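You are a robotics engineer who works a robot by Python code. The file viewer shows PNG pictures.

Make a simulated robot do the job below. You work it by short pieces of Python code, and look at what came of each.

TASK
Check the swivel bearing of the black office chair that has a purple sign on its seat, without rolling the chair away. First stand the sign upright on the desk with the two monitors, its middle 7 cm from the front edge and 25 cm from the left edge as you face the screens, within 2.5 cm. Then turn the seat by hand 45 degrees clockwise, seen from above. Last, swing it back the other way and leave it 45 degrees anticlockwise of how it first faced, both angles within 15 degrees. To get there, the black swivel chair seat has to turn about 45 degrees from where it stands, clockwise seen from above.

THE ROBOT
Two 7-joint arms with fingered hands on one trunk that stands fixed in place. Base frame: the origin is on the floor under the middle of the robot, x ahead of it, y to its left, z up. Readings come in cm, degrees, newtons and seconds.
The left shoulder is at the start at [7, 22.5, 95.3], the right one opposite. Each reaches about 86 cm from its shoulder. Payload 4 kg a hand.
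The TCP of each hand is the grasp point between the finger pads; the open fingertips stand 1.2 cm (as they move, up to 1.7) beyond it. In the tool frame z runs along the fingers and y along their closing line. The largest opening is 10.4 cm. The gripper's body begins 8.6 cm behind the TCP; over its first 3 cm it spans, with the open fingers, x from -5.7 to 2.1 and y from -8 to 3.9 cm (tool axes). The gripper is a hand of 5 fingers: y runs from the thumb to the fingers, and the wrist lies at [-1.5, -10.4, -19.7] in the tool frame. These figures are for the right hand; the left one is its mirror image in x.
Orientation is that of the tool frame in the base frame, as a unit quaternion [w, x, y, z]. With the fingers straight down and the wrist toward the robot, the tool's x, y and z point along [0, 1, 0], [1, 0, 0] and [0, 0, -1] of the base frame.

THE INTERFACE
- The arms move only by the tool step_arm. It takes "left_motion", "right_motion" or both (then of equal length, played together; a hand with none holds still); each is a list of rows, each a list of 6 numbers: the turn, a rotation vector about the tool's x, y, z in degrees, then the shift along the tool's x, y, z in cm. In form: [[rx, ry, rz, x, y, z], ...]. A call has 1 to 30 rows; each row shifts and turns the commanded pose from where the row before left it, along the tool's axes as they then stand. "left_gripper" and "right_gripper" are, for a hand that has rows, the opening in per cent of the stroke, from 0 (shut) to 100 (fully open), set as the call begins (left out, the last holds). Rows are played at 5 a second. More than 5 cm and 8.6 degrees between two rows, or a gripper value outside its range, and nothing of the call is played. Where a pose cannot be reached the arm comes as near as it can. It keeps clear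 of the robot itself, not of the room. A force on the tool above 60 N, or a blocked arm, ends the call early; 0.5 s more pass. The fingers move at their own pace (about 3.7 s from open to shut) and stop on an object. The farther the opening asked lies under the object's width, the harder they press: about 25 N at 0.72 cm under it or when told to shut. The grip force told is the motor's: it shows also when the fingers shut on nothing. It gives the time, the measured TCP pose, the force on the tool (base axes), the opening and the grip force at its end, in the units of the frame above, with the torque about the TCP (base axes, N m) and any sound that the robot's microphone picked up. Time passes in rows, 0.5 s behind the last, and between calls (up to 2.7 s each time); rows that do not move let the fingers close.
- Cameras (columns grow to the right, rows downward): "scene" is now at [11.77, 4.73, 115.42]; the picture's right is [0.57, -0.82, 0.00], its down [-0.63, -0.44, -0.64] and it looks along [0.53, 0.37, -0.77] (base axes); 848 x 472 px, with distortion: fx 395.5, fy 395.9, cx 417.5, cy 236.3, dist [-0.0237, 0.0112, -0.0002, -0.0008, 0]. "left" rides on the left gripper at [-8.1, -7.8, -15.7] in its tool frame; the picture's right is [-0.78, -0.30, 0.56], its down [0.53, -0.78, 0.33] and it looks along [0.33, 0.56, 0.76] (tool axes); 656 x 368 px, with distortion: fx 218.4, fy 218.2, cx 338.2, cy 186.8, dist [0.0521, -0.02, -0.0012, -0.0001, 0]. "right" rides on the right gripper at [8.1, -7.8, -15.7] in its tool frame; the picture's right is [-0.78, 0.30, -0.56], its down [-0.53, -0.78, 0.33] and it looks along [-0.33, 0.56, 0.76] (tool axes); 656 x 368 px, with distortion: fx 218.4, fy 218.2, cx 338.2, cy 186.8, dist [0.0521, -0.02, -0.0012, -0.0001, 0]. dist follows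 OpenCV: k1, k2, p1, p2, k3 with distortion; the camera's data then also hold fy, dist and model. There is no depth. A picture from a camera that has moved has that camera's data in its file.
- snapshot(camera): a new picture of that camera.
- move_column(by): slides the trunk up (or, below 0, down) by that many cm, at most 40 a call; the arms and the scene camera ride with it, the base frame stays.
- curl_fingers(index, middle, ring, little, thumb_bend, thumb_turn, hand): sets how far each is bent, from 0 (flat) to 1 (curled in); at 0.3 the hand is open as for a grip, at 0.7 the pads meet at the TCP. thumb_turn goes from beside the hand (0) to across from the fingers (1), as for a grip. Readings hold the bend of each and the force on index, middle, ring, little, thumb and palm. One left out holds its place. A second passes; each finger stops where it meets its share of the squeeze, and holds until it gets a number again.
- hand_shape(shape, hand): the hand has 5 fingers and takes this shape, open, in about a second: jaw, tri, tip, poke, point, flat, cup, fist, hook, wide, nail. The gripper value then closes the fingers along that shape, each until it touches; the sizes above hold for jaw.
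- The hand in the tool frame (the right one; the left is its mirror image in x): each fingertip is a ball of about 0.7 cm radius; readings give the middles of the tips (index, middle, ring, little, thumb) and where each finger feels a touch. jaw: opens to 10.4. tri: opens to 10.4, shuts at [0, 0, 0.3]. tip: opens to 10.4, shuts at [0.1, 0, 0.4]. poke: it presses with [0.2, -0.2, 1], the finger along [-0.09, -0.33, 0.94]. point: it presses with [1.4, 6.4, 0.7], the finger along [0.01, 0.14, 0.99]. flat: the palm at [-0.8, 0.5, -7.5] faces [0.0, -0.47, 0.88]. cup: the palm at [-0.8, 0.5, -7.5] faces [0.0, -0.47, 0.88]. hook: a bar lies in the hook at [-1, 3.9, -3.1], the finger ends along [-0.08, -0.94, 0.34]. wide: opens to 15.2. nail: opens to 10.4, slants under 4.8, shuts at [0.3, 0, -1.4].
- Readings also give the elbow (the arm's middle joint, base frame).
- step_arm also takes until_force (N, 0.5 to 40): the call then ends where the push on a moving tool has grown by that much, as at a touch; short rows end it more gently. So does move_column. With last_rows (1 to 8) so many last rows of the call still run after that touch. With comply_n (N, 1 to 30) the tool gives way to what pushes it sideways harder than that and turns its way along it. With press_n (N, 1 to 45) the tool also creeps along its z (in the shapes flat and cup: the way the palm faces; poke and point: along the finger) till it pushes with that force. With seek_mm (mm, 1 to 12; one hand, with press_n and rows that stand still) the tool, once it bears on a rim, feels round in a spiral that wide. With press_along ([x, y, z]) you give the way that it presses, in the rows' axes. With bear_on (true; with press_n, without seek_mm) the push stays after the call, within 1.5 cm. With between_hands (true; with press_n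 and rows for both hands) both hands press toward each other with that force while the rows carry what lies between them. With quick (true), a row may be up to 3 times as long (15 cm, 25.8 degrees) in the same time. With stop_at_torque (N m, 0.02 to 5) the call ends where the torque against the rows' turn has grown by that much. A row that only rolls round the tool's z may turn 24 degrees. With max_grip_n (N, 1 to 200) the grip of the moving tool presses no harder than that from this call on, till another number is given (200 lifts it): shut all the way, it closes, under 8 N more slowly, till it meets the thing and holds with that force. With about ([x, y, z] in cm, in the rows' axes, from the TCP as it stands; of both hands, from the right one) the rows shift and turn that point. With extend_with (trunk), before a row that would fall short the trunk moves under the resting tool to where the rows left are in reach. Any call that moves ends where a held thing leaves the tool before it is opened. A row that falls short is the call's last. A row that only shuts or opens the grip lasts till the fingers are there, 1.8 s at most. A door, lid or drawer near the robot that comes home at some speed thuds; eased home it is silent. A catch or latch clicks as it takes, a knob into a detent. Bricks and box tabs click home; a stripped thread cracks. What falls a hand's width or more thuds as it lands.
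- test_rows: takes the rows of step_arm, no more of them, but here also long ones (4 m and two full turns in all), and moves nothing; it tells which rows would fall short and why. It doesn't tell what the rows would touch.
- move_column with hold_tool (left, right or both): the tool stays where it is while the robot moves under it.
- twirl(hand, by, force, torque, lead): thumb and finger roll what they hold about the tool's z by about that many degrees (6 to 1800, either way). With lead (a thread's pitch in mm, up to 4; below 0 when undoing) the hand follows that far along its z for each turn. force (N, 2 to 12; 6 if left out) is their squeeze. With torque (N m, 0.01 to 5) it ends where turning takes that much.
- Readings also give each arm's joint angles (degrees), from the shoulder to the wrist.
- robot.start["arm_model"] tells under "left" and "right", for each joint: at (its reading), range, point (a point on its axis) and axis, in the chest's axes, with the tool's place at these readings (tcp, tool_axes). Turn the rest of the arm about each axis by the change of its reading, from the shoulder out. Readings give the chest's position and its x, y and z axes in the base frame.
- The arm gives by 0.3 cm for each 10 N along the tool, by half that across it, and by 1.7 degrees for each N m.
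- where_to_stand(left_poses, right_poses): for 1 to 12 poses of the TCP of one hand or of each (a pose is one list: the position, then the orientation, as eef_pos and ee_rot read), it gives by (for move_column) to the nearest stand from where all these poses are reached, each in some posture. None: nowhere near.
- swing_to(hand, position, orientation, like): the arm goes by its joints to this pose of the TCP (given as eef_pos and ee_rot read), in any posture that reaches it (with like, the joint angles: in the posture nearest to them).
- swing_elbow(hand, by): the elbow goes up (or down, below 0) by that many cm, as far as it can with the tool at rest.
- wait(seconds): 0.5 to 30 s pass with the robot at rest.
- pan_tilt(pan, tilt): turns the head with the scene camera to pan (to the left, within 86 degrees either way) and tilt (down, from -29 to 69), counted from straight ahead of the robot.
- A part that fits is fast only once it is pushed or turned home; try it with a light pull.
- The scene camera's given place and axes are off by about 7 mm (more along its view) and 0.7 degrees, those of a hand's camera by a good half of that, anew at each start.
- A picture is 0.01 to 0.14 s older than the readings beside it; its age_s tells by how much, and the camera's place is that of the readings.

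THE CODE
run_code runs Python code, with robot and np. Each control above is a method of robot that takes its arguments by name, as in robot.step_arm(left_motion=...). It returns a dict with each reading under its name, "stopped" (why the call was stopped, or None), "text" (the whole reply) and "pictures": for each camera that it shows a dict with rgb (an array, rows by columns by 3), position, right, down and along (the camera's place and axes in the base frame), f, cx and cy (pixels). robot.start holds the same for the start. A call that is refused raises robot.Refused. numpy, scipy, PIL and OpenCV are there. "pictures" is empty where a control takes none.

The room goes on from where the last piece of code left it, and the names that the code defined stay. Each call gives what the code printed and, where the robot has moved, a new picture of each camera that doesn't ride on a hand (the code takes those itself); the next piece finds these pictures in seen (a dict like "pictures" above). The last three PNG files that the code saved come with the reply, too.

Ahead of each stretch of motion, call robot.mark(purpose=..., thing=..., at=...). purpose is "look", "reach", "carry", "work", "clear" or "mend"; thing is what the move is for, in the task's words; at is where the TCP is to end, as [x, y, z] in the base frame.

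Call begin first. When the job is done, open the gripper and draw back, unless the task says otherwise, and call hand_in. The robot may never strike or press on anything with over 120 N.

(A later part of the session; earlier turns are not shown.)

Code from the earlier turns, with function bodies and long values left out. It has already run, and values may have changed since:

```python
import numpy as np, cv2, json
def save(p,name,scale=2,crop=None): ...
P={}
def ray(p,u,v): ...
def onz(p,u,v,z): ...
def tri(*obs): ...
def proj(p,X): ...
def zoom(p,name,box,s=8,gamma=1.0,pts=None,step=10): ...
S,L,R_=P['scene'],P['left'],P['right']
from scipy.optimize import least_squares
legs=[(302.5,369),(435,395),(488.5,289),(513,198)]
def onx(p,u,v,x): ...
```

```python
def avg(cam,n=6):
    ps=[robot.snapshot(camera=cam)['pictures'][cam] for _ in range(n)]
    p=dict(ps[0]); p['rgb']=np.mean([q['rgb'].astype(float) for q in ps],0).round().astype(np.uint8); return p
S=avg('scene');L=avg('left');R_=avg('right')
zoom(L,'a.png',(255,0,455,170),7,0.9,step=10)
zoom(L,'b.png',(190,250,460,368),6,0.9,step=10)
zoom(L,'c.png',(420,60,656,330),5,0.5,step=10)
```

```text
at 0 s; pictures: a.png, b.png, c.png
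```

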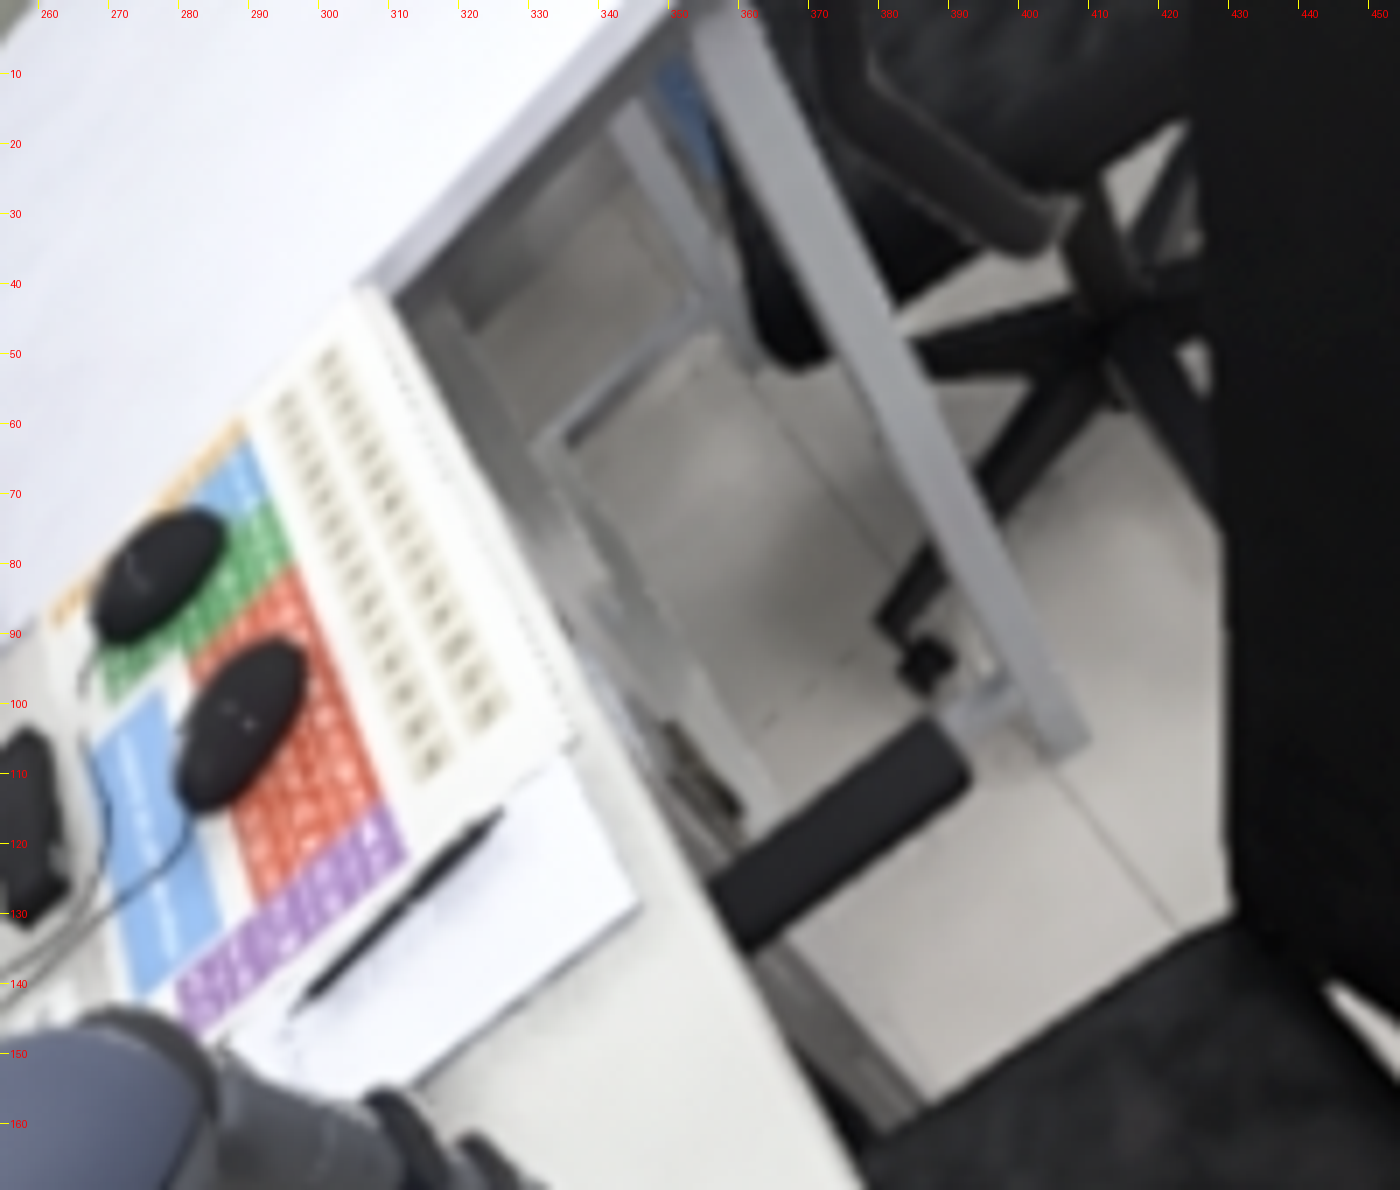

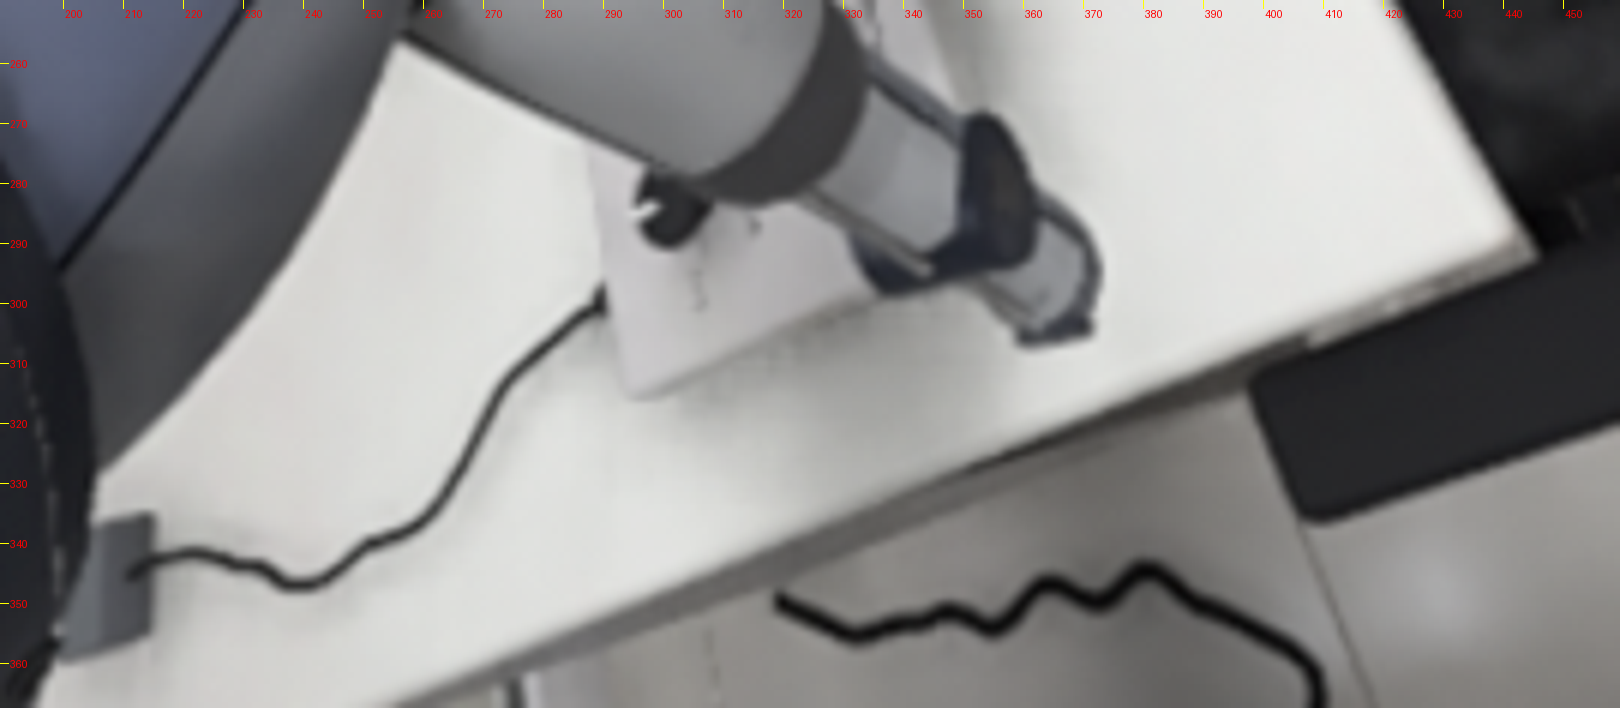

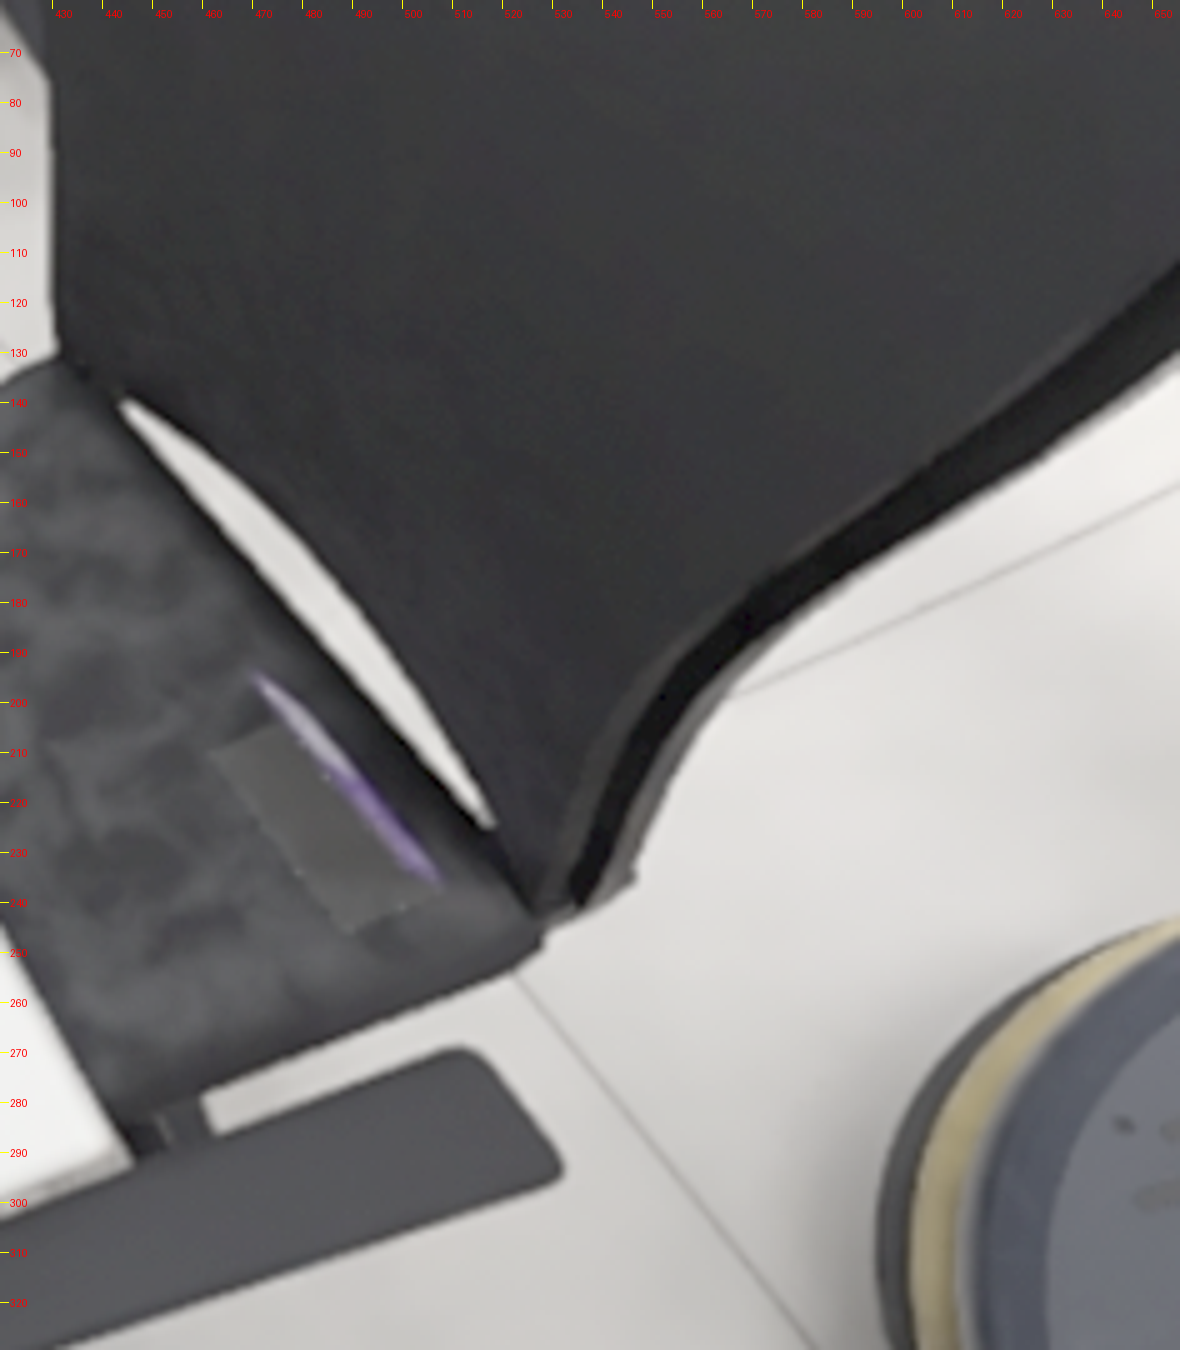

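```python
zoom(S,'a.png',(50,0,290,140),7,1.0,step=10)
zoom(S,'b.png',(300,0,500,140),7,1.3,step=10)
zoom(S,'c.png',(510,100,760,350),5,1.0,step=10)
```

```text
at 0 s; pictures: a.png, b.png, c.png
```

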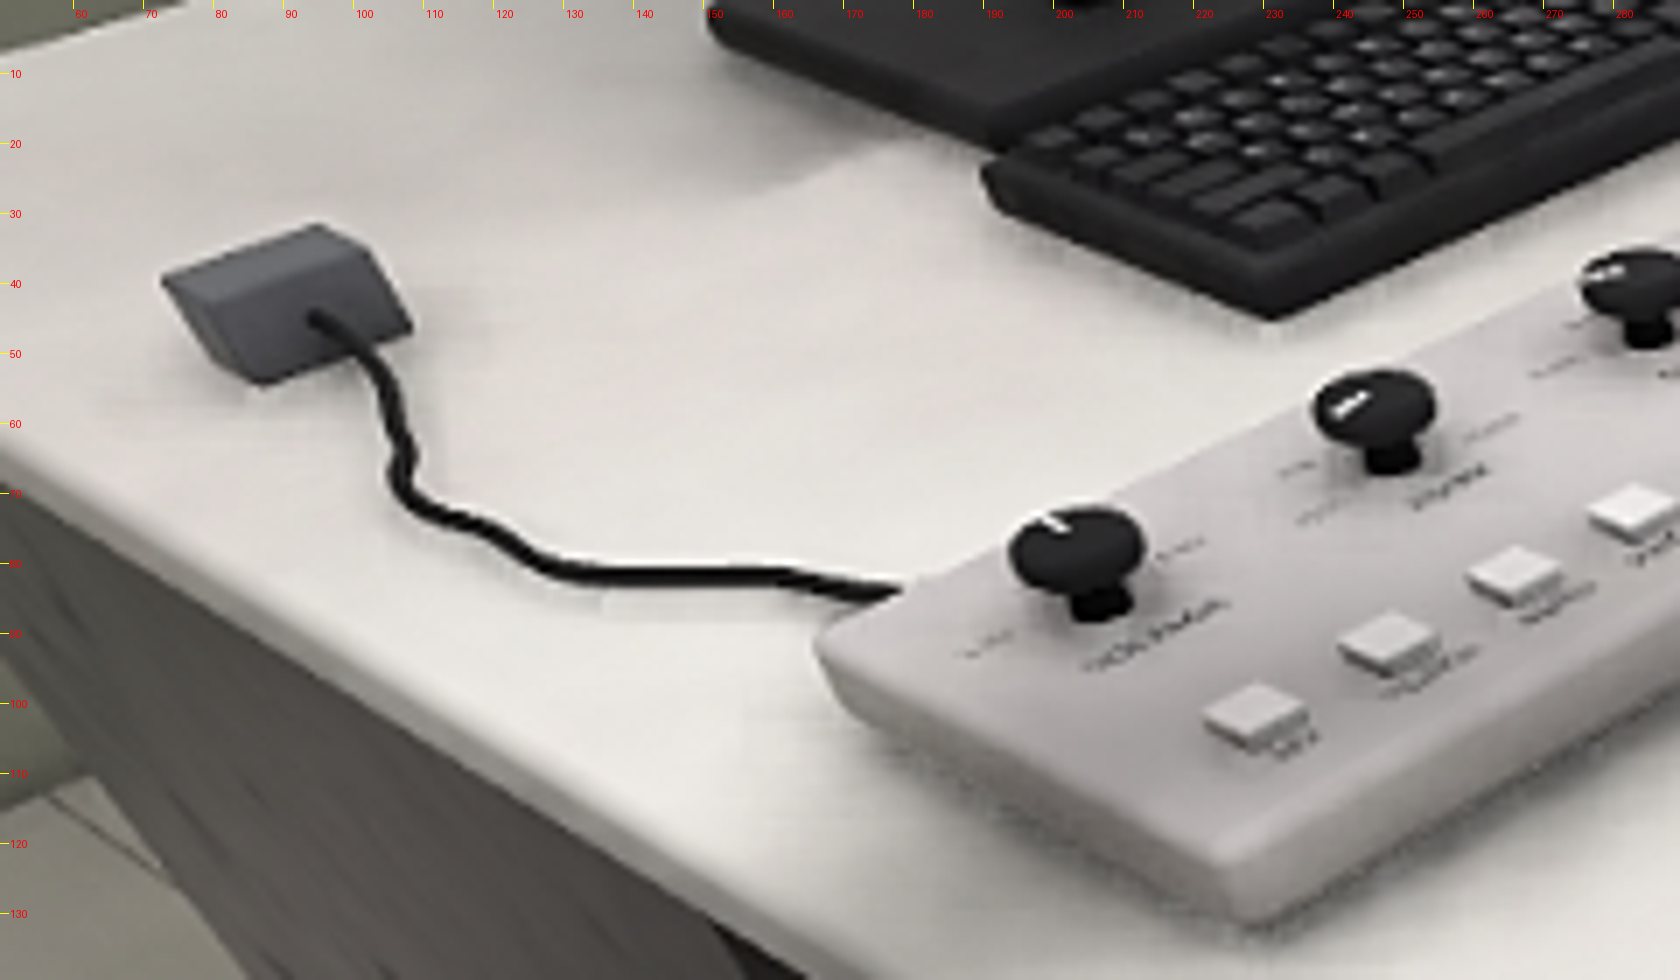

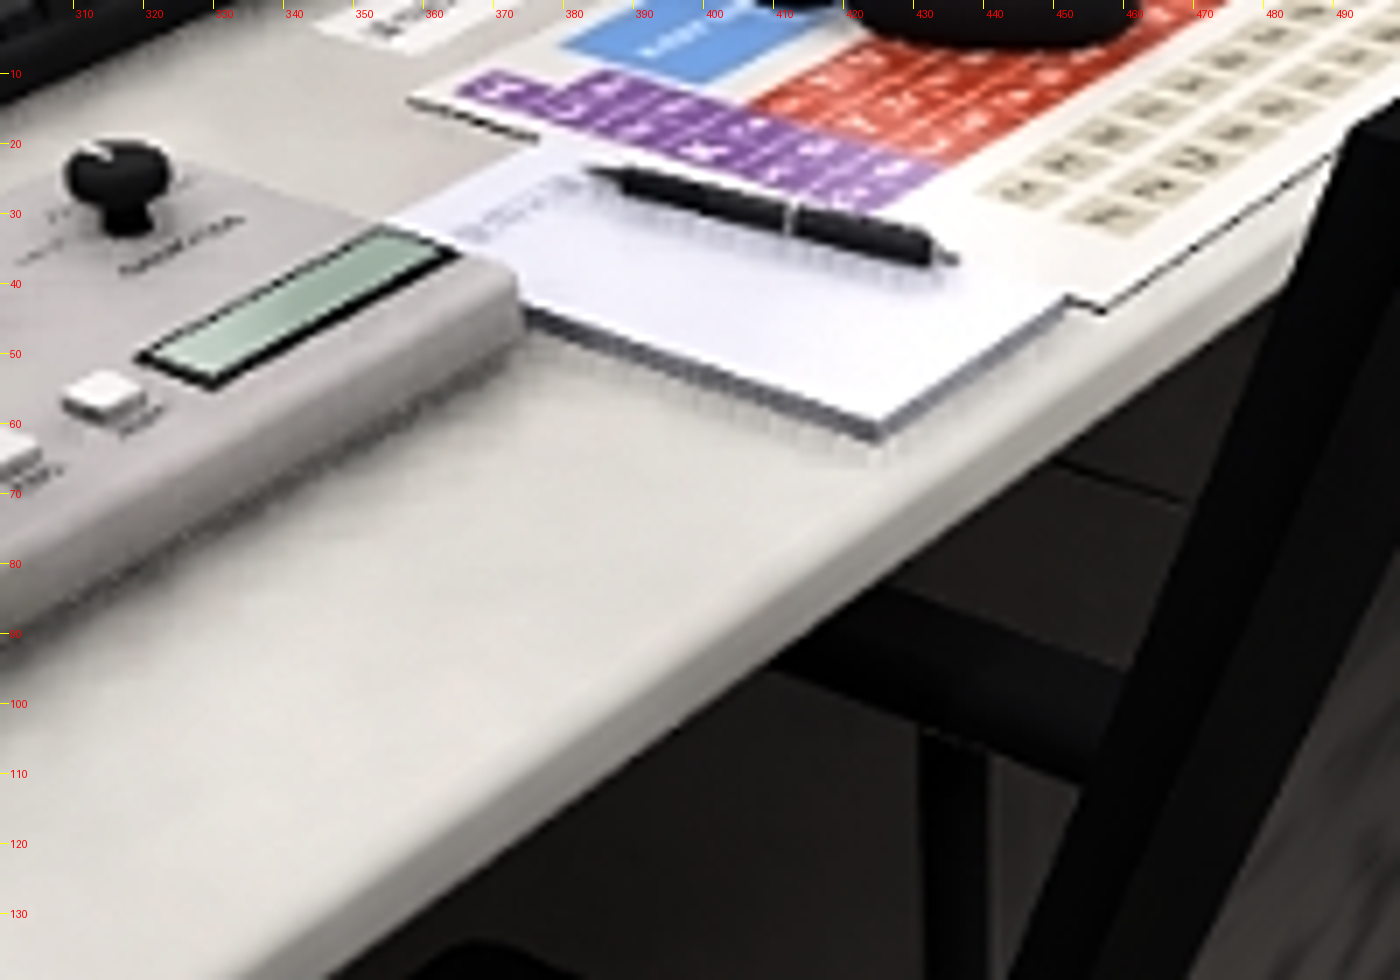

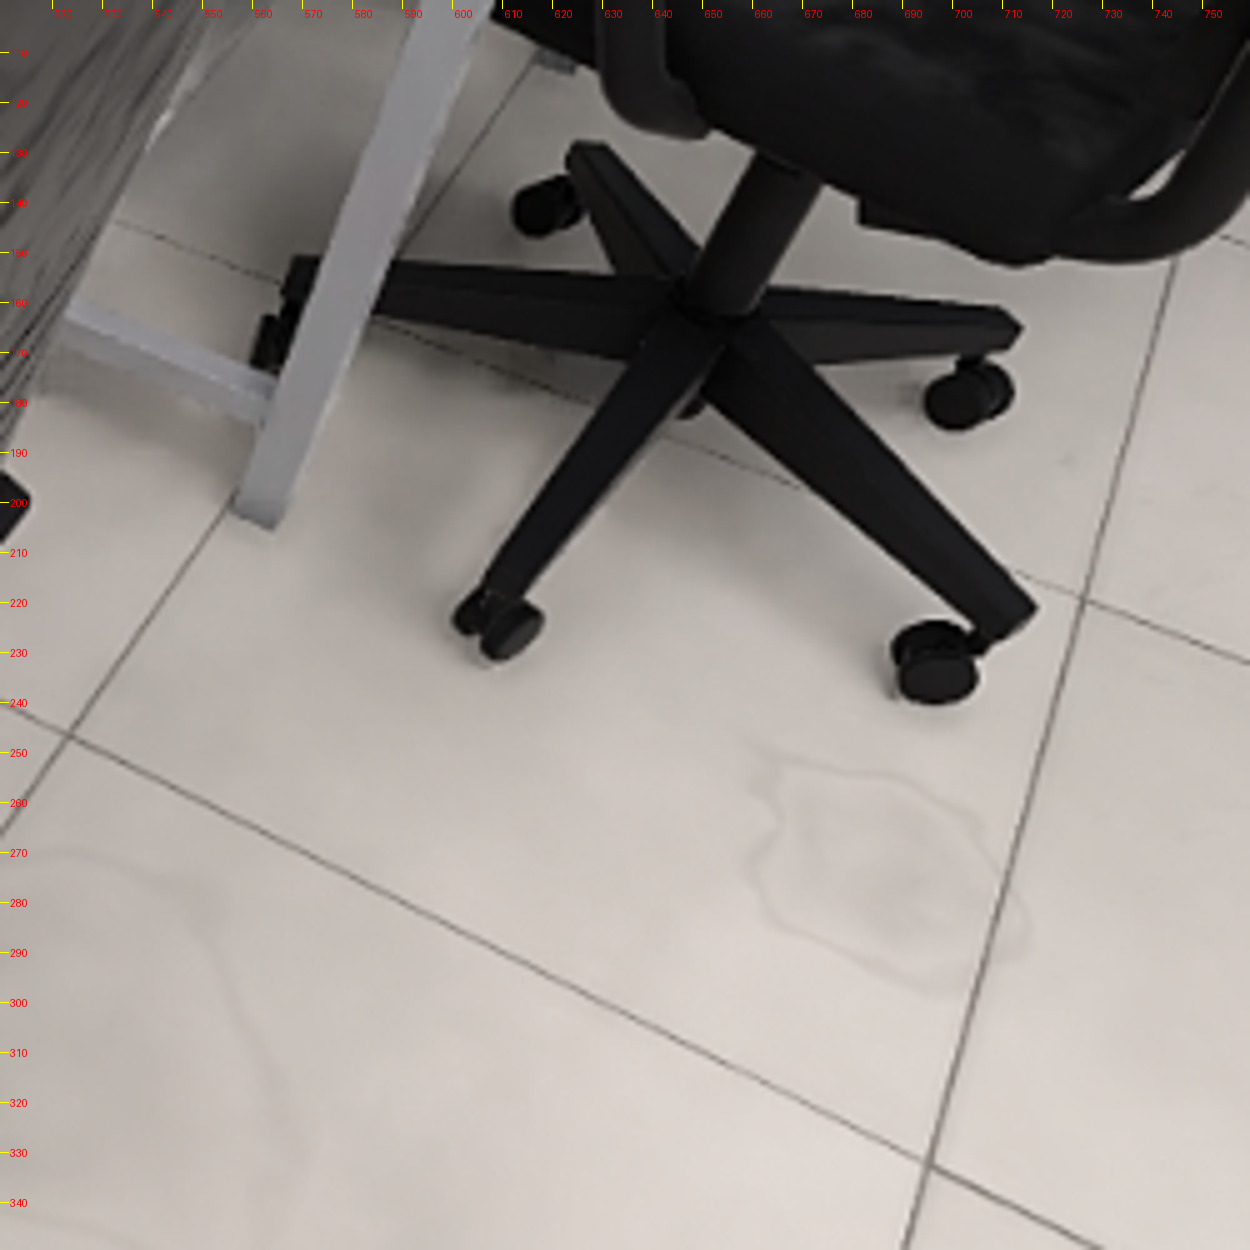

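```python
from scipy.spatial.transform import Rotation as Rot
def corr(p,q):
    M=np.stack([p['right'],p['down'],p['along']],1)
    M2=M@Rot.from_rotvec(np.radians(q[3:])).as_matrix()
    o=dict(p);o['position']=np.array(p['position'])+M@q[:3];o['right'],o['down'],o['along']=M2.T; return o
V={'S':(S,0),'L':(L,1),'R':(R_,2)}
F={ 'TL':({'S':(372.7,268.8),'R':(4,301.7)},None),
 'TR':({'S':(410.5,229),'R':(61,240.3),'L':(469.5,193.5)},None),
 'BL':({'S':(386.3,306.5),'R':(42,304.2),'L':(508.5,237)},None),
 'wTL':({'S':(396.2,249.8),'R':(39.2,267.8)},None),
 'wTR':({'S':(410.3,235),'R':(62.7,244)},None),
 'foot':({'S':(365,294),'L':(489.5,246.3)},None),
 'deskc':({'S':(261.5,189),'L':(442.5,288)},None),
 'deskb':({'S':(263,198.5),'L':(446.3,292.5)},None),
 'pad':({'S':(424.6,62.8),'L':(346.5,129.3),'R':(71.5,34.3)},'desk'),
 'poster':({'S':(457,44),'L':(337.3,105),'R':(130,14)},'desk'),
 'pen':({'S':(383,24),'L':(296,144.3)},None),
 'pen2':({'S':(432,35),'L':(326,115.5)},None),
 'box1':({'S':(108.7,46.7),'L':(215.3,334.6)},'desk'),
 'box2':({'S':(87,54.7),'L':(214.5,355)},'desk'),
 'knob':({'S':(202,75.2),'L':(300,284)},None),
 'cable':({'S':(160,235.5),'L':(318.7,349.3)},None),
 'leg1':({'S':(564,205.5),'L':(410.5,105.5)},0),
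 'leg2':({'S':(556.3,202),'L':(404.8,108.7)},0),
 't1':({'S':(695.7,332.6),'R':(318.5,215.5)},0),
 't2':({'S':(726.2,219.6),'R':(344,153)},0),
 'c2':({'S':(717,221),'R':(338.3,156.3)},None),
 'arm1':({'L':(393.5,111),'R':(181,109.5)},None),
 'arm2':({'L':(387.5,101.5),'R':(193,99)},None),
}
def BA(V,F,verbose=True):
    names=list(F)
    X0=[tri(*[(V[k][0],*uv) for k,uv in F[n][0].items()])[0] for n in names]
    sig=np.array([.5,.5,.8,.5,.5,.5]+[.3,.3,.45,.3,.3,.3]*2)
    def res(x):
        q=x[:18].reshape(3,6);zd=x[18];X=x[19:].reshape(-1,3)
        C={k:corr(p,q[i]) for k,(p,i) in V.items()}
        r=list(x[:18]/sig)
        for n,Xn in zip(names,X):
            for k,uv in F[n][0].items(): r+=list((proj(C[k],Xn)[0]-uv)/0.5)
            c=F[n][1]
            if c is None: pass
            elif isinstance(c,str): r.append((Xn[2]-zd)/0.15)
            elif np.ndim(c)==0: r.append((Xn[2]-c)/0.2)
            else: r+=list((Xn-c)/0.25)
        return np.array(r)
    r=least_squares(res,np.concatenate([np.zeros(18),[75],np.ravel(X0)]),loss='soft_l1')
    q=r.x[:18].reshape(3,6);X=dict(zip(names,r.x[19:].reshape(-1,3)))
    sd=np.sqrt(np.diag(np.linalg.inv(r.jac.T@r.jac)))
    if verbose:
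        print(q,'desk z',r.x[18],sd[18],'cost',r.cost)
        for i,n in enumerate(names): print(n,X[n],sd[19+3*i:22+3*i])
    return q,X
Q,X=BA(V,F)
Sc,Lc,Rc=corr(S,Q[0]),corr(L,Q[1]),corr(R_,Q[2])
for u,v in [(523.4,246.6),(435.5,378.7),(726.2,219.6),(695.7,332.6)]: print(onz(Sc,u,v,0))
print(onz(Rc,274.5,321.5,0))
legs=[(302.5,369),(435,395),(488.5,289)]
for z in [7,9,11]:
    pts=np.array([onz(Sc,u,v,z) for u,v in legs])[:,:2]
    def f(q):
        return np.concatenate([q[:2]+q[2]*np.array([np.cos(q[3]+i*2*np.pi/5),np.sin(q[3]+i*2*np.pi/5)])-pts[i] for i in range(3)])
    r=least_squares(f,[55,47,30,3.1]);print(z,pts.ravel(),r.x,r.fun)
```

```text
[[ 0.01 -0.27  0.47  0.38 -0.36 -0.41]
 [-0.01 -0.09 -0.73  0.03  0.18 -0.12]
 [-0.13  0.07  0.12 -0.04  0.38  0.13]] desk z 76.7895638577895 0.5262225499537607 cost 13.548443923356306
TL [39.63 33.71 60.97] [0.37 0.33 0.56]
TR [50.39 33.73 61.17] [0.39 0.34 0.54]
BL [39.71 31.82 50.41] [0.39 0.35 0.58]
wTL [45.58 33.4  60.27] [0.38 0.33 0.56]
wTR [50.03 33.54 59.97] [0.39 0.34 0.56]
foot [39.45 36.68 50.63] [0.41 0.37 0.61]
deskc [33.42 47.56 76.48] [0.36 0.34 0.54]
deskb [32.89 47.48 74.99] [0.37 0.34 0.55]
pad [77.83 49.9  76.78] [0.51 0.4  0.52]
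poster [89.12 49.04 76.75] [0.61 0.43 0.53]
pen [85.21 66.54 78.24] [0.69 0.56 0.56]
pen2 [85.33 53.1  79.02] [0.66 0.46 0.54]
box1 [ 44.13 110.67  76.81] [0.49 0.97 0.54]
box2 [ 39.45 110.76  76.81] [0.48 0.95 0.55]
knob [43.62 72.87 81.74] [0.41 0.58 0.56]
cable [ 32.61 128.93  11.81] [0.67 1.64 1.39]
leg1 [140.44  22.3    0.02] [0.91 0.69 0.2 ]
leg2 [140.8   25.85  -0.03] [0.92 0.7  0.2 ]
t1 [110.89 -34.17  -0.03] [0.73 0.7  0.2 ]
t2 [171.03 -34.24   0.02] [1.15 0.86 0.2 ]
c2 [156.3  -28.47   8.74] [2.13 0.96 1.63]
arm1 [85.01 36.32 63.53] [0.61 0.39 0.65]
arm2 [89.16 36.09 64.42] [0.67 0.41 0.67]
[111.04  26.53   0.  ]
[50.5  25.76  0.  ]
[171.18 -34.21  -0.  ]
[110.78 -34.15   0.  ]
[ 50.05 -33.53   0.  ]
7 [28.82 56.4  44.42 22.15 82.38 26.75] [60.33 50.28 32.22  2.95] [-0.11  0.09  0.23 -0.02 -0.12 -0.07]
9 [28.51 55.45 43.83 21.83 81.08 26.34] [59.44 49.44 31.63  2.95] [-0.11  0.09  0.23 -0.02 -0.12 -0.07]
11 [28.21 54.5  43.23 21.52 79.79 25.94] [58.55 48.61 31.03  2.95] [-0.1   0.09  0.22 -0.02 -0.12 -0.07]
at 0 s; pictures: none, as the robot has not moved
```

```python
print('armrest', tri((Sc,206.3,225),(Lc,407,336.5)), tri((Sc,331,281),(Lc,514,269)),tri((Sc,311,302),(Lc,532.5,294)),tri((Sc,226,209),(Lc,397.5,312.5)))
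for u,v in [(206.3,225),(331,281),(311,302),(226,209)]: print(onz(Sc,u,v,63.7))
print('seat corner',onz(Sc,367,134,49))
def edge_v(p,u,v0,v1):
    g=p['rgb'][v0:v1,u].astype(float).mean(1); d=np.abs(np.diff(g)); i=d.argmax(); a=max(i-2,0); w=d[a:i+3]; return v0+0.5+(np.arange(a,a+len(w))*w).sum()/w.sum()
def edge_h(p,v,u0,u1):
    g=p['rgb'][v,u0:u1].astype(float).mean(1); d=np.abs(np.diff(g)); i=d.argmax(); a=max(i-2,0); w=d[a:i+3]; return u0+0.5+(np.arange(a,a+len(w))*w).sum()/w.sum()
print('desk front lower edge')
for u in [275,300,340,380,420,470]:
    v=int(198.5+(u-263)*(41.5-198.5)/(483-263)); v=edge_v(Sc,u,v-4,v+6); print(onz(Sc,u,v,74.8))
for v in [280,250,220,190,165,130]:
    u=int(446+(v-292)*(378-446)/(169-292)); u=edge_h(Lc,v,u-6,u+6); print('L',onz(Lc,u,v,75))
print('desk left lower edge')
for u in [245,220,195,140,100,60]:
    v=int(198.5+(u-261)*(68.5-198.5)/(50-261)); v=edge_v(Sc,u,v-3,v+6); print(onz(Sc,u,v,74.8))
# backrest left edge: intersect the two views
print('backrest edge')
for x in [35,36,37]:
    print('x',x)
    print(' S front',[tuple(onx(Sc,u,v,x)[1:].round(1)) for u,v in [(493,19),(459,100),(433,165),(416,230),(401,272),(389,320)]])
    print(' S back',[tuple(onx(Sc,u,v,x)[1:].round(1)) for u,v in [(516,0),(531,18),(520,35),(484,100),(453,165),(431,230),(411,282),(397,320)]])
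    print(' L back',[tuple(onx(Lc,u,v,x)[1:].round(1)) for u,v in [(655,130),(620,156),(580,184),(560,205),(546,230)]])
    print(' L front',[tuple(onx(Lc,u,v,x)[1:].round(1)) for u,v in [(655,111),(620,141),(570,175),(548,197),(532,232)]])
# top bar from right camera
for z in [105,106,107]:
    print(z,[tuple(onz(Rc,u,v,z)[:2].round(1)) for u,v in [(119,367),(180,285),(255,177),(332,54),(326,39),(306,44),(60,367),(200,201)]])
```

```text
armrest (array([28.3 , 61.38, 64.5 ]), [0.04, 0.04]) (array([32.74, 36.2 , 63.59]), [0.04, 0.04]) (array([28.26, 36.23, 63.28]), [0.01, 0.01]) (array([32.73, 61.25, 64.89]), [0.22, 0.22])
[28.52 62.29 63.7 ]
[32.66 36.15 63.7 ]
[28.14 35.97 63.7 ]
[33.03 62.73 63.7 ]
seat corner [80.81 71.28 49.  ]
desk front lower edge
[35.16 47.41 74.8 ]
[40.26 47.44 74.8 ]
[49.37 47.41 74.8 ]
[60.02 47.39 74.8 ]
[72.6  47.33 74.8 ]
[92.27 47.34 74.8 ]
L [34.87 47.73 75.  ]
L [40.5  47.79 75.  ]
L [47.17 47.81 75.  ]
L [55.2  47.83 75.  ]
L [63.16 47.77 75.  ]
L [76.97 47.78 75.  ]
desk left lower edge
[32.94 51.56 74.8 ]
[32.95 57.63 74.8 ]
[32.96 64.18 74.8 ]
[33.01 80.77 74.8 ]
[33.11 95.14 74.8 ]
[ 33.15 111.69  74.8 ]
backrest edge
x 35
 S front [(np.float64(15.7), np.float64(105.9)), (np.float64(17.6), np.float64(100.0)), (np.float64(19.6), np.float64(93.1)), (np.float64(21.4), np.float64(83.3)), (np.float64(23.8), np.float64(73.5)), (np.float64(26.9), np.float64(57.5))]
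 S back [(np.float64(14.5), np.float64(107.2)), (np.float64(13.4), np.float64(106.4)), (np.float64(13.9), np.float64(105.4)), (np.float64(15.6), np.float64(100.7)), (np.float64(17.6), np.float64(94.0)), (np.float64(19.5), np.float64(84.5)), (np.float64(22.3), np.float64(72.6)), (np.float64(25.2), np.float64(59.4))]
 L back [(np.float64(29.3), np.float64(103.4)), (np.float64(30.4), np.float64(101.7)), (np.float64(31.9), np.float64(99.3)), (np.float64(32.3), np.float64(94.8)), (np.float64(31.5), np.float64(81.4))]
 L front [(np.float64(30.6), np.float64(106.5)), (np.float64(31.4), np.float64(104.8)), (np.float64(33.2), np.float64(103.0)), (np.float64(33.9), np.float64(99.9)), (np.float64(33.5), np.float64(85.2))]
x 36
 S front [(np.float64(16.2), np.float64(105.5)), (np.float64(18.1), np.float64(99.3)), (np.float64(20.2), np.float64(92.1)), (np.float64(22.1), np.float64(81.9)), (np.float64(24.7), np.float64(71.7)), (np.float64(27.9), np.float64(55.0))]
 S back [(np.float64(14.9), np.float64(106.8)), (np.float64(13.8), np.float64(106.1)), (np.float64(14.3), np.float64(105.0)), (np.float64(16.1), np.float64(100.0)), (np.float64(18.1), np.float64(93.1)), (np.float64(20.2), np.float64(83.2)), (np.float64(23.0), np.float64(70.7)), (np.float64(26.1), np.float64(56.9))]
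 L back [(np.float64(26.6), np.float64(99.0)), (np.float64(27.9), np.float64(96.9)), (np.float64(29.8), np.float64(93.9)), (np.float64(30.3), np.float64(88.1)), (np.float64(29.3), np.float64(71.2))]
 L front [(np.float64(28.2), np.float64(102.8)), (np.float64(29.2), np.float64(100.7)), (np.float64(31.5), np.float64(98.5)), (np.float64(32.4), np.float64(94.6)), (np.float64(31.9), np.float64(75.9))]
x 37
 S front [(np.float64(16.7), np.float64(105.1)), (np.float64(18.7), np.float64(98.6)), (np.float64(20.8), np.float64(91.1)), (np.float64(22.9), np.float64(80.5)), (np.float64(25.5), np.float64(69.9)), (np.float64(28.8), np.float64(52.5))]
 S back [(np.float64(15.3), np.float64(106.4)), (np.float64(14.2), np.float64(105.7)), (np.float64(14.7), np.float64(104.6)), (np.float64(16.5), np.float64(99.4)), (np.float64(18.7), np.float64(92.1)), (np.float64(20.8), np.float64(81.8)), (np.float64(23.8), np.float64(68.8)), (np.float64(27.0), np.float64(54.5))]
 L back [(np.float64(23.8), np.float64(94.6)), (np.float64(25.5), np.float64(92.0)), (np.float64(27.8), np.float64(88.4)), (np.float64(28.4), np.float64(81.4)), (np.float64(27.1), np.float64(60.9))]
 L front [(np.float64(25.8), np.float64(99.2)), (np.float64(27.0), np.float64(96.7)), (np.float64(29.8), np.float64(94.0)), (np.float64(30.9), np.float64(89.3)), (np.float64(30.2), np.float64(66.7))]
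105 [(np.float64(46.1), np.float64(14.2)), (np.float64(50.1), np.float64(14.0)), (np.float64(58.5), np.float64(13.9)), (np.float64(80.0), np.float64(14.4)), (np.float64(81.7), np.float64(16.0)), (np.float64(77.6), np.float64(17.4)), (np.float64(45.6), np.float64(16.3)), (np.float64(54.9), np.float64(16.0))]
106 [(np.float64(46.4), np.float64(14.2)), (np.float64(50.1), np.float64(14.0)), (np.float64(58.0), np.float64(14.0)), (np.float64(78.2), np.float64(14.4)), (np.float64(79.8), np.float64(15.9)), (np.float64(75.9), np.float64(17.3)), (np.float64(45.8), np.float64(16.2)), (np.float64(54.6), np.float64(15.9))]
107 [(np.float64(46.6), np.float64(14.2)), (np.float64(50.1), np.float64(14.0)), (np.float64(57.5), np.float64(14.0)), (np.float64(76.5), np.float64(14.4)), (np.float64(77.9), np.float64(15.8)), (np.float64(74.3), np.float64(17.1)), (np.float64(46.1), np.float64(16.1)), (np.float64(54.3), np.float64(15.8))]
at 0 s; pictures: none, as the robot has not moved
```

```python
AM=robot.start['arm_model']
def q2R(q): return Rot.from_quat([q[1],q[2],q[3],q[0]]).as_matrix()
def R2q(R): q=Rot.from_matrix(R).as_quat(); return [q[3],q[0],q[1],q[2]]
def rot(ax,deg): return Rot.from_euler(ax,deg,degrees=True).as_matrix()
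def FK(hand,q,chest=(0,0.13,95.43)):
    m=AM[hand];R=np.eye(3);t=np.zeros(3);pts=[]
    for i in range(7):
        p=np.array(m['point'][i]);a=np.array(m['axis'][i]);a=a/np.linalg.norm(a)
        pts.append(R@p+t+chest)
        Ri=Rot.from_rotvec(a*np.radians(q[i]-m['at'][i])).as_matrix()
        t=t+R@(p-Ri@p);R=R@Ri
    return R@np.array(m['tcp'])+t+chest,R@np.array(m['tool_axes']).T,np.array(pts)
def IK(hand,p,R,q0,chest=(0,0.13,95.43),w=0.01,mid=0.0):
    rg=np.array(AM[hand]['range'])
    def f(q):
        pp,RR,_=FK(hand,q,chest)
        return np.concatenate([pp-p,20*Rot.from_matrix(RR.T@R).as_rotvec(),w*(q-q0),mid*((q-rg.mean(1))/(np.ptp(rg,axis=1)/2))**3])
    r=least_squares(f,np.clip(q0,rg[:,0]+1.1,rg[:,1]-1.1),bounds=(rg[:,0]+1,rg[:,1]-1));return r.x,np.linalg.norm(r.fun[:6])
st=robot.start
# wrist radius from own camera
_,_,pts=FK('left',st['left_joint angles']);ax=pts[6]-pts[5];ax/=np.linalg.norm(ax)
for u,v in [(0,246),(25,243),(45,237),(100,223),(135,228),(205,330),(200,360),(230,165),(270,146)]:
    o,d=ray(Lc,u,v);n=np.cross(d,ax);n/=np.linalg.norm(n)
    s=np.linalg.lstsq(np.stack([ax,-d],1),o-pts[5],rcond=None)[0]
    print((u,v),abs((o-pts[5])@n).round(1),s)
def RB(theta,tilt,yaw=0):
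    R0=np.array([[-1,0,0],[0,1,0],[0,0,-1.]]).T
    return rot('z',yaw)@rot('x',-theta)@rot('y',-tilt)@R0
for th,ti in [(15,30),(18,25),(20,20),(20,30),(25,15)]:
    Rg=RB(th,ti);pg=np.array([44.3,33.45,58.9])
    q,e=IK('left',pg,Rg,np.array(st['left_joint angles']),mid=0.5)
    print(th,ti,q,round(e,2),'elbow',FK('left',q)[2][3],'wrist',pg+Rg@[1.5,-10.4,-19.7],'j7',pg+Rg@[1.5,-7.1,-15.3],'cam',pg+Rg@[-8.1,-7.8,-15.7],'thumbbase',pg+Rg@[-1,-8,-10],'body',pg+Rg@[5.7,3.9,-8.6])
def rows_from(poses,p0,R0):
    rows=[]
    for p,R in poses:
        rows.append(list(np.degrees(Rot.from_matrix(R0.T@R).as_rotvec()))+list(R0.T@(p-p0)));p0,R0=p,R
    return [[float(x) for x in r] for r in rows]
p0=np.array(st['left_eef_pos']);R0=q2R(st['left_ee_rot'])
Rg=RB(20,25)
t=robot.test_rows(left_motion=rows_from([(np.array([42,38,78.]),Rg),(pg,Rg)],p0,R0));print(t)
```

```text
(0, 246) 3.4 [6.92 9.79]
(25, 243) 3.3 [7.35 9.95]
(45, 237) 3.3 [ 7.73 10.07]
(100, 223) 3.2 [ 8.92 10.53]
(135, 228) 2.7 [ 9.81 11.08]
(205, 330) 2.0 [ 9.97 11.32]
(200, 360) 2.6 [ 9.18 10.82]
(230, 165) 4.4 [14.46 13.53]
(270, 146) 5.3 [17.82 15.92]
15 30 [ -5.67  27.98  -5.6  126.97  -1.87 -98.41 116.87] 0.08 elbow [ 6.09 37.93 66.15] wrist [33.15 27.63 77.35] j7 [35.35 29.83 72.81] cam [43.46 30.48 77.96] thumbbase [40.17 28.09 69.82] body [35.06 38.41 62.33]
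18 25 [  -2.21   32.83   -6.57  125.27    7.83 -102.07  118.29] 0.08 elbow [ 7.91 40.32 67.53] wrist [34.61 28.88 78.49] j7 [36.47 30.79 73.68] cam [45.01 31.49 78.1 ] thumbbase [40.98 28.77 70.39] body [35.5  38.82 62.82]
20 20 [   1.58   37.63   -8.91  123.04   16.61 -104.59  119.88] 0.08 elbow [ 9.69 42.52 69.18] wrist [36.15 29.83 79.37] j7 [37.66 31.52 74.36] cam [46.54 32.11 78.03] thumbbase [41.82 29.26 70.79] body [36.   39.21 63.33]
20 30 [ -6.43  27.96  -1.85 126.85   4.32 -97.05 116.69] 0.08 elbow [ 5.71 38.04 66.22] wrist [33.15 29.26 77.78] j7 [35.35 31.05 73.07] cam [43.46 32.16 78.15] thumbbase [40.17 29.07 70.24] body [35.06 38.69 61.89]
25 15 [   4.69   42.99  -10.06  119.83   29.07 -103.91  121.17] 0.08 elbow [10.95 44.87 71.31] wrist [37.75 31.9  80.19] j7 [38.89 33.1  74.94] cam [48.06 33.68 77.84] thumbbase [42.68 30.39 71.27] body [36.57 39.87 63.44]
{'stopped': None, 'text': 'every row is in reach\nleft fingertips at the last pose, as now bent (base frame): [[45.0, 38.9, 56.8], [43.5, 38.7, 56.0], [41.8, 38.7, 55.7], [39.6, 38.8, 56.8], [44.4, 27.8, 60.7]]', 'every row is in reach': '', 'left fingertips at the last pose, as now bent (base frame)': [[45.0, 38.9, 56.8], [43.5, 38.7, 56.0], [41.8, 38.7, 55.7], [39.6, 38.8, 56.8], [44.4, 27.8, 60.7]], 'pictures': {}}
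at 0 s; pictures: scene
```

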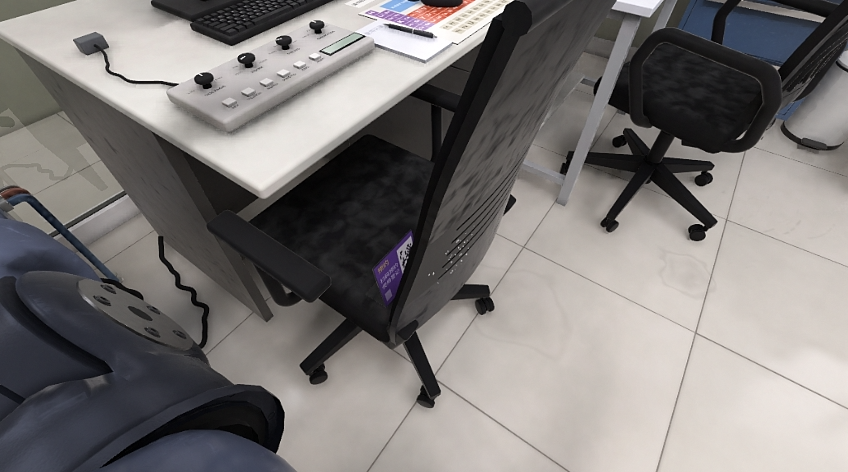

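```python
robot.mark(purpose='look',thing='black office chair and desk with the two monitors',at=list(st['left_eef_pos']))
r=robot.pan_tilt(pan=33,tilt=10)
print(r['head pan, tilt'])
S1=avg('scene');print({k:v for k,v in S1.items() if k!='rgb'})
zoom(S1,'a.png',(0,0,848,472),2,0.7,step=40)
```

```text
[33.0, 10.1]
{'position': array([ 13.49,   5.53, 122.07]), 'right': array([ 0.54, -0.84,  0.  ]), 'down': array([-0.15, -0.1 , -0.98]), 'along': array([ 0.83,  0.54, -0.18]), 'f': 395.5, 'cx': 417.5, 'cy': 236.3, 'fy': 395.9, 'dist': array([-0.02,  0.01, -0.  , -0.  ,  0.  ]), 'model': 'radial', 'age_s': 0.029}
at 1 s; pictures: scene, a.png
```

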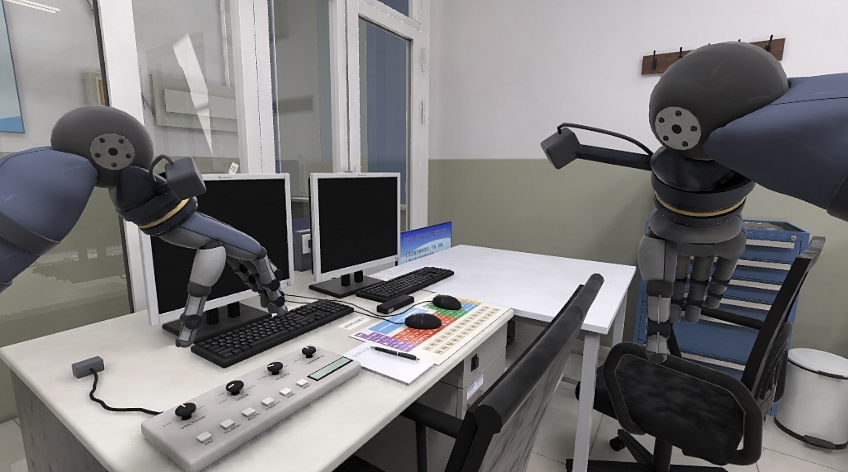

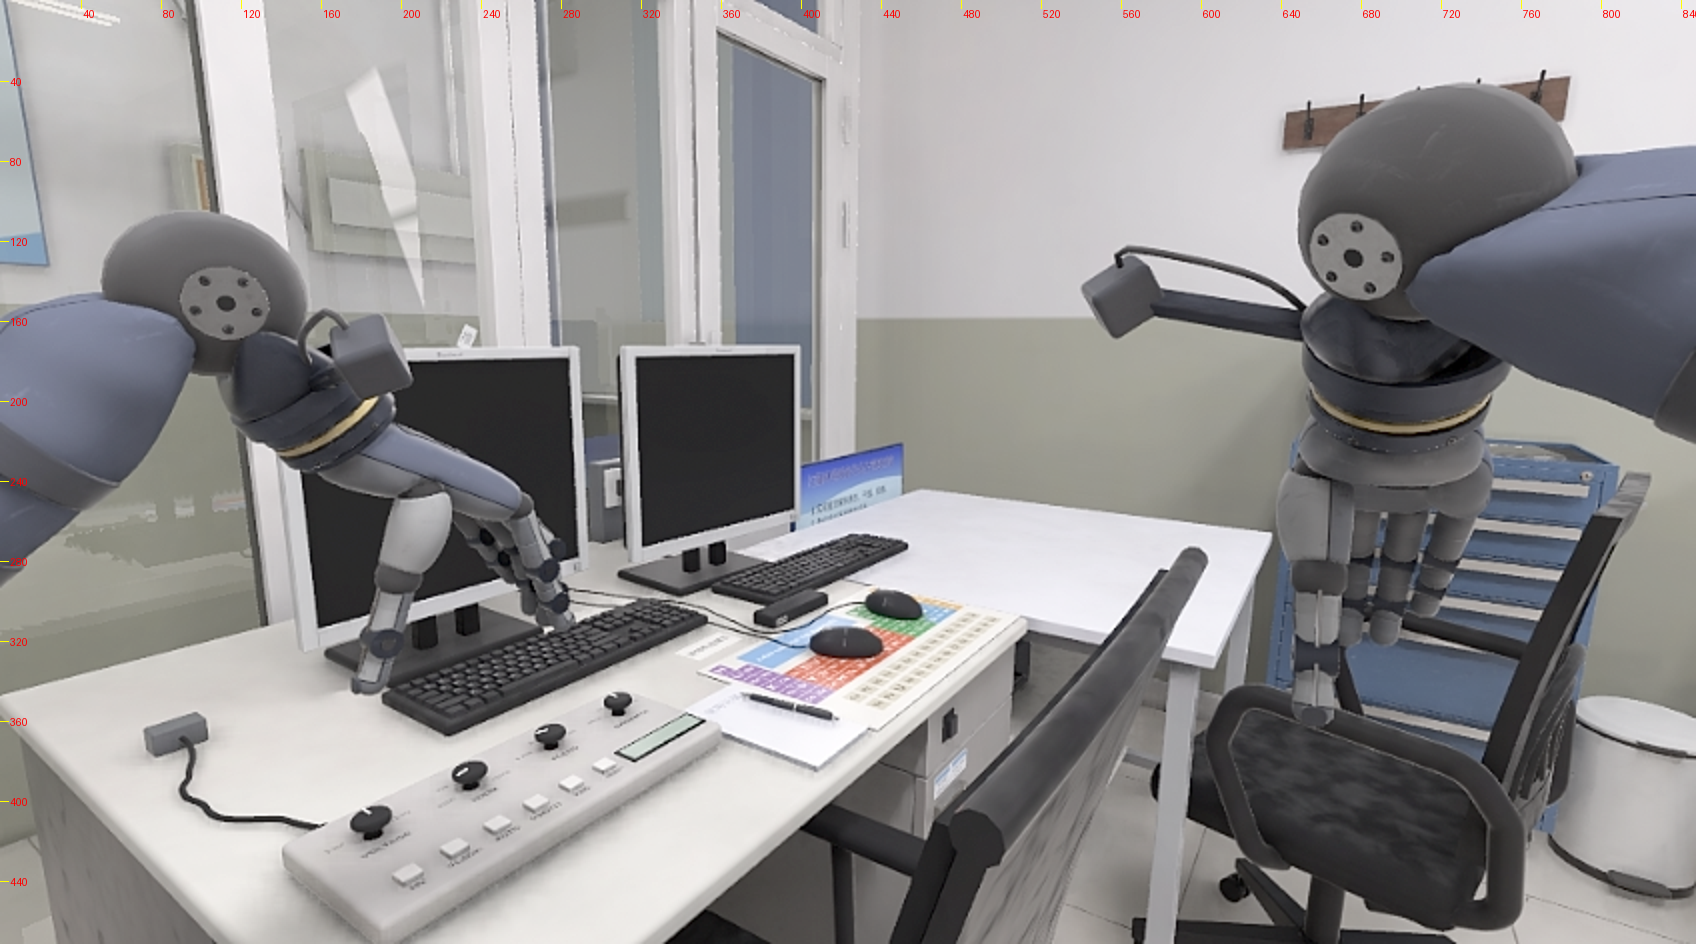

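```python
S1c=corr(S1,Q[0])
def tips(r,h): return np.array(r[h+'_eef_pos'])+np.array(r[h+'_fingertips'])@q2R(r[h+'_ee_rot']).T
pp=np.vstack([tips(r,'left'),tips(r,'right'),FK('left',r['left_joint angles'])[2][5:],FK('right',r['right_joint angles'])[2][5:],L['position'],R_['position'],[X[k] for k in ['pad','poster','pen','box1','box2','knob']]])
uv=proj(S1c,pp)
zoom(S1,'a.png',(40,90,310,430),4,0.8,pts=uv,step=10)
zoom(S1,'b.png',(350,255,740,472),4,0.6,pts=uv,step=10)
zoom(S1,'c.png',(520,20,848,260),4,0.8,pts=uv,step=10)
w=FK('left',r['left_joint angles'])[2][5]
for u,v in [(51,135),(95,105),(152,150),(100,186)]:
    o,d=ray(S1c,u,v);print(np.linalg.norm(np.cross(w-o,d)))
print(tri((S1c,487.5,417.5),(Sc,516,18)),tri((S1c,597,280),(Rc,324,48)))
```

```text
3.6743386534399387
3.8698951601926774
3.6240136776479193
3.344038834556907
(array([ 37.24,  15.25, 105.37]), [0.01, 0.01]) (array([ 79.83,  15.36, 105.03]), [0.23, 0.23])
at 1 s; pictures: a.png, b.png, c.png
```

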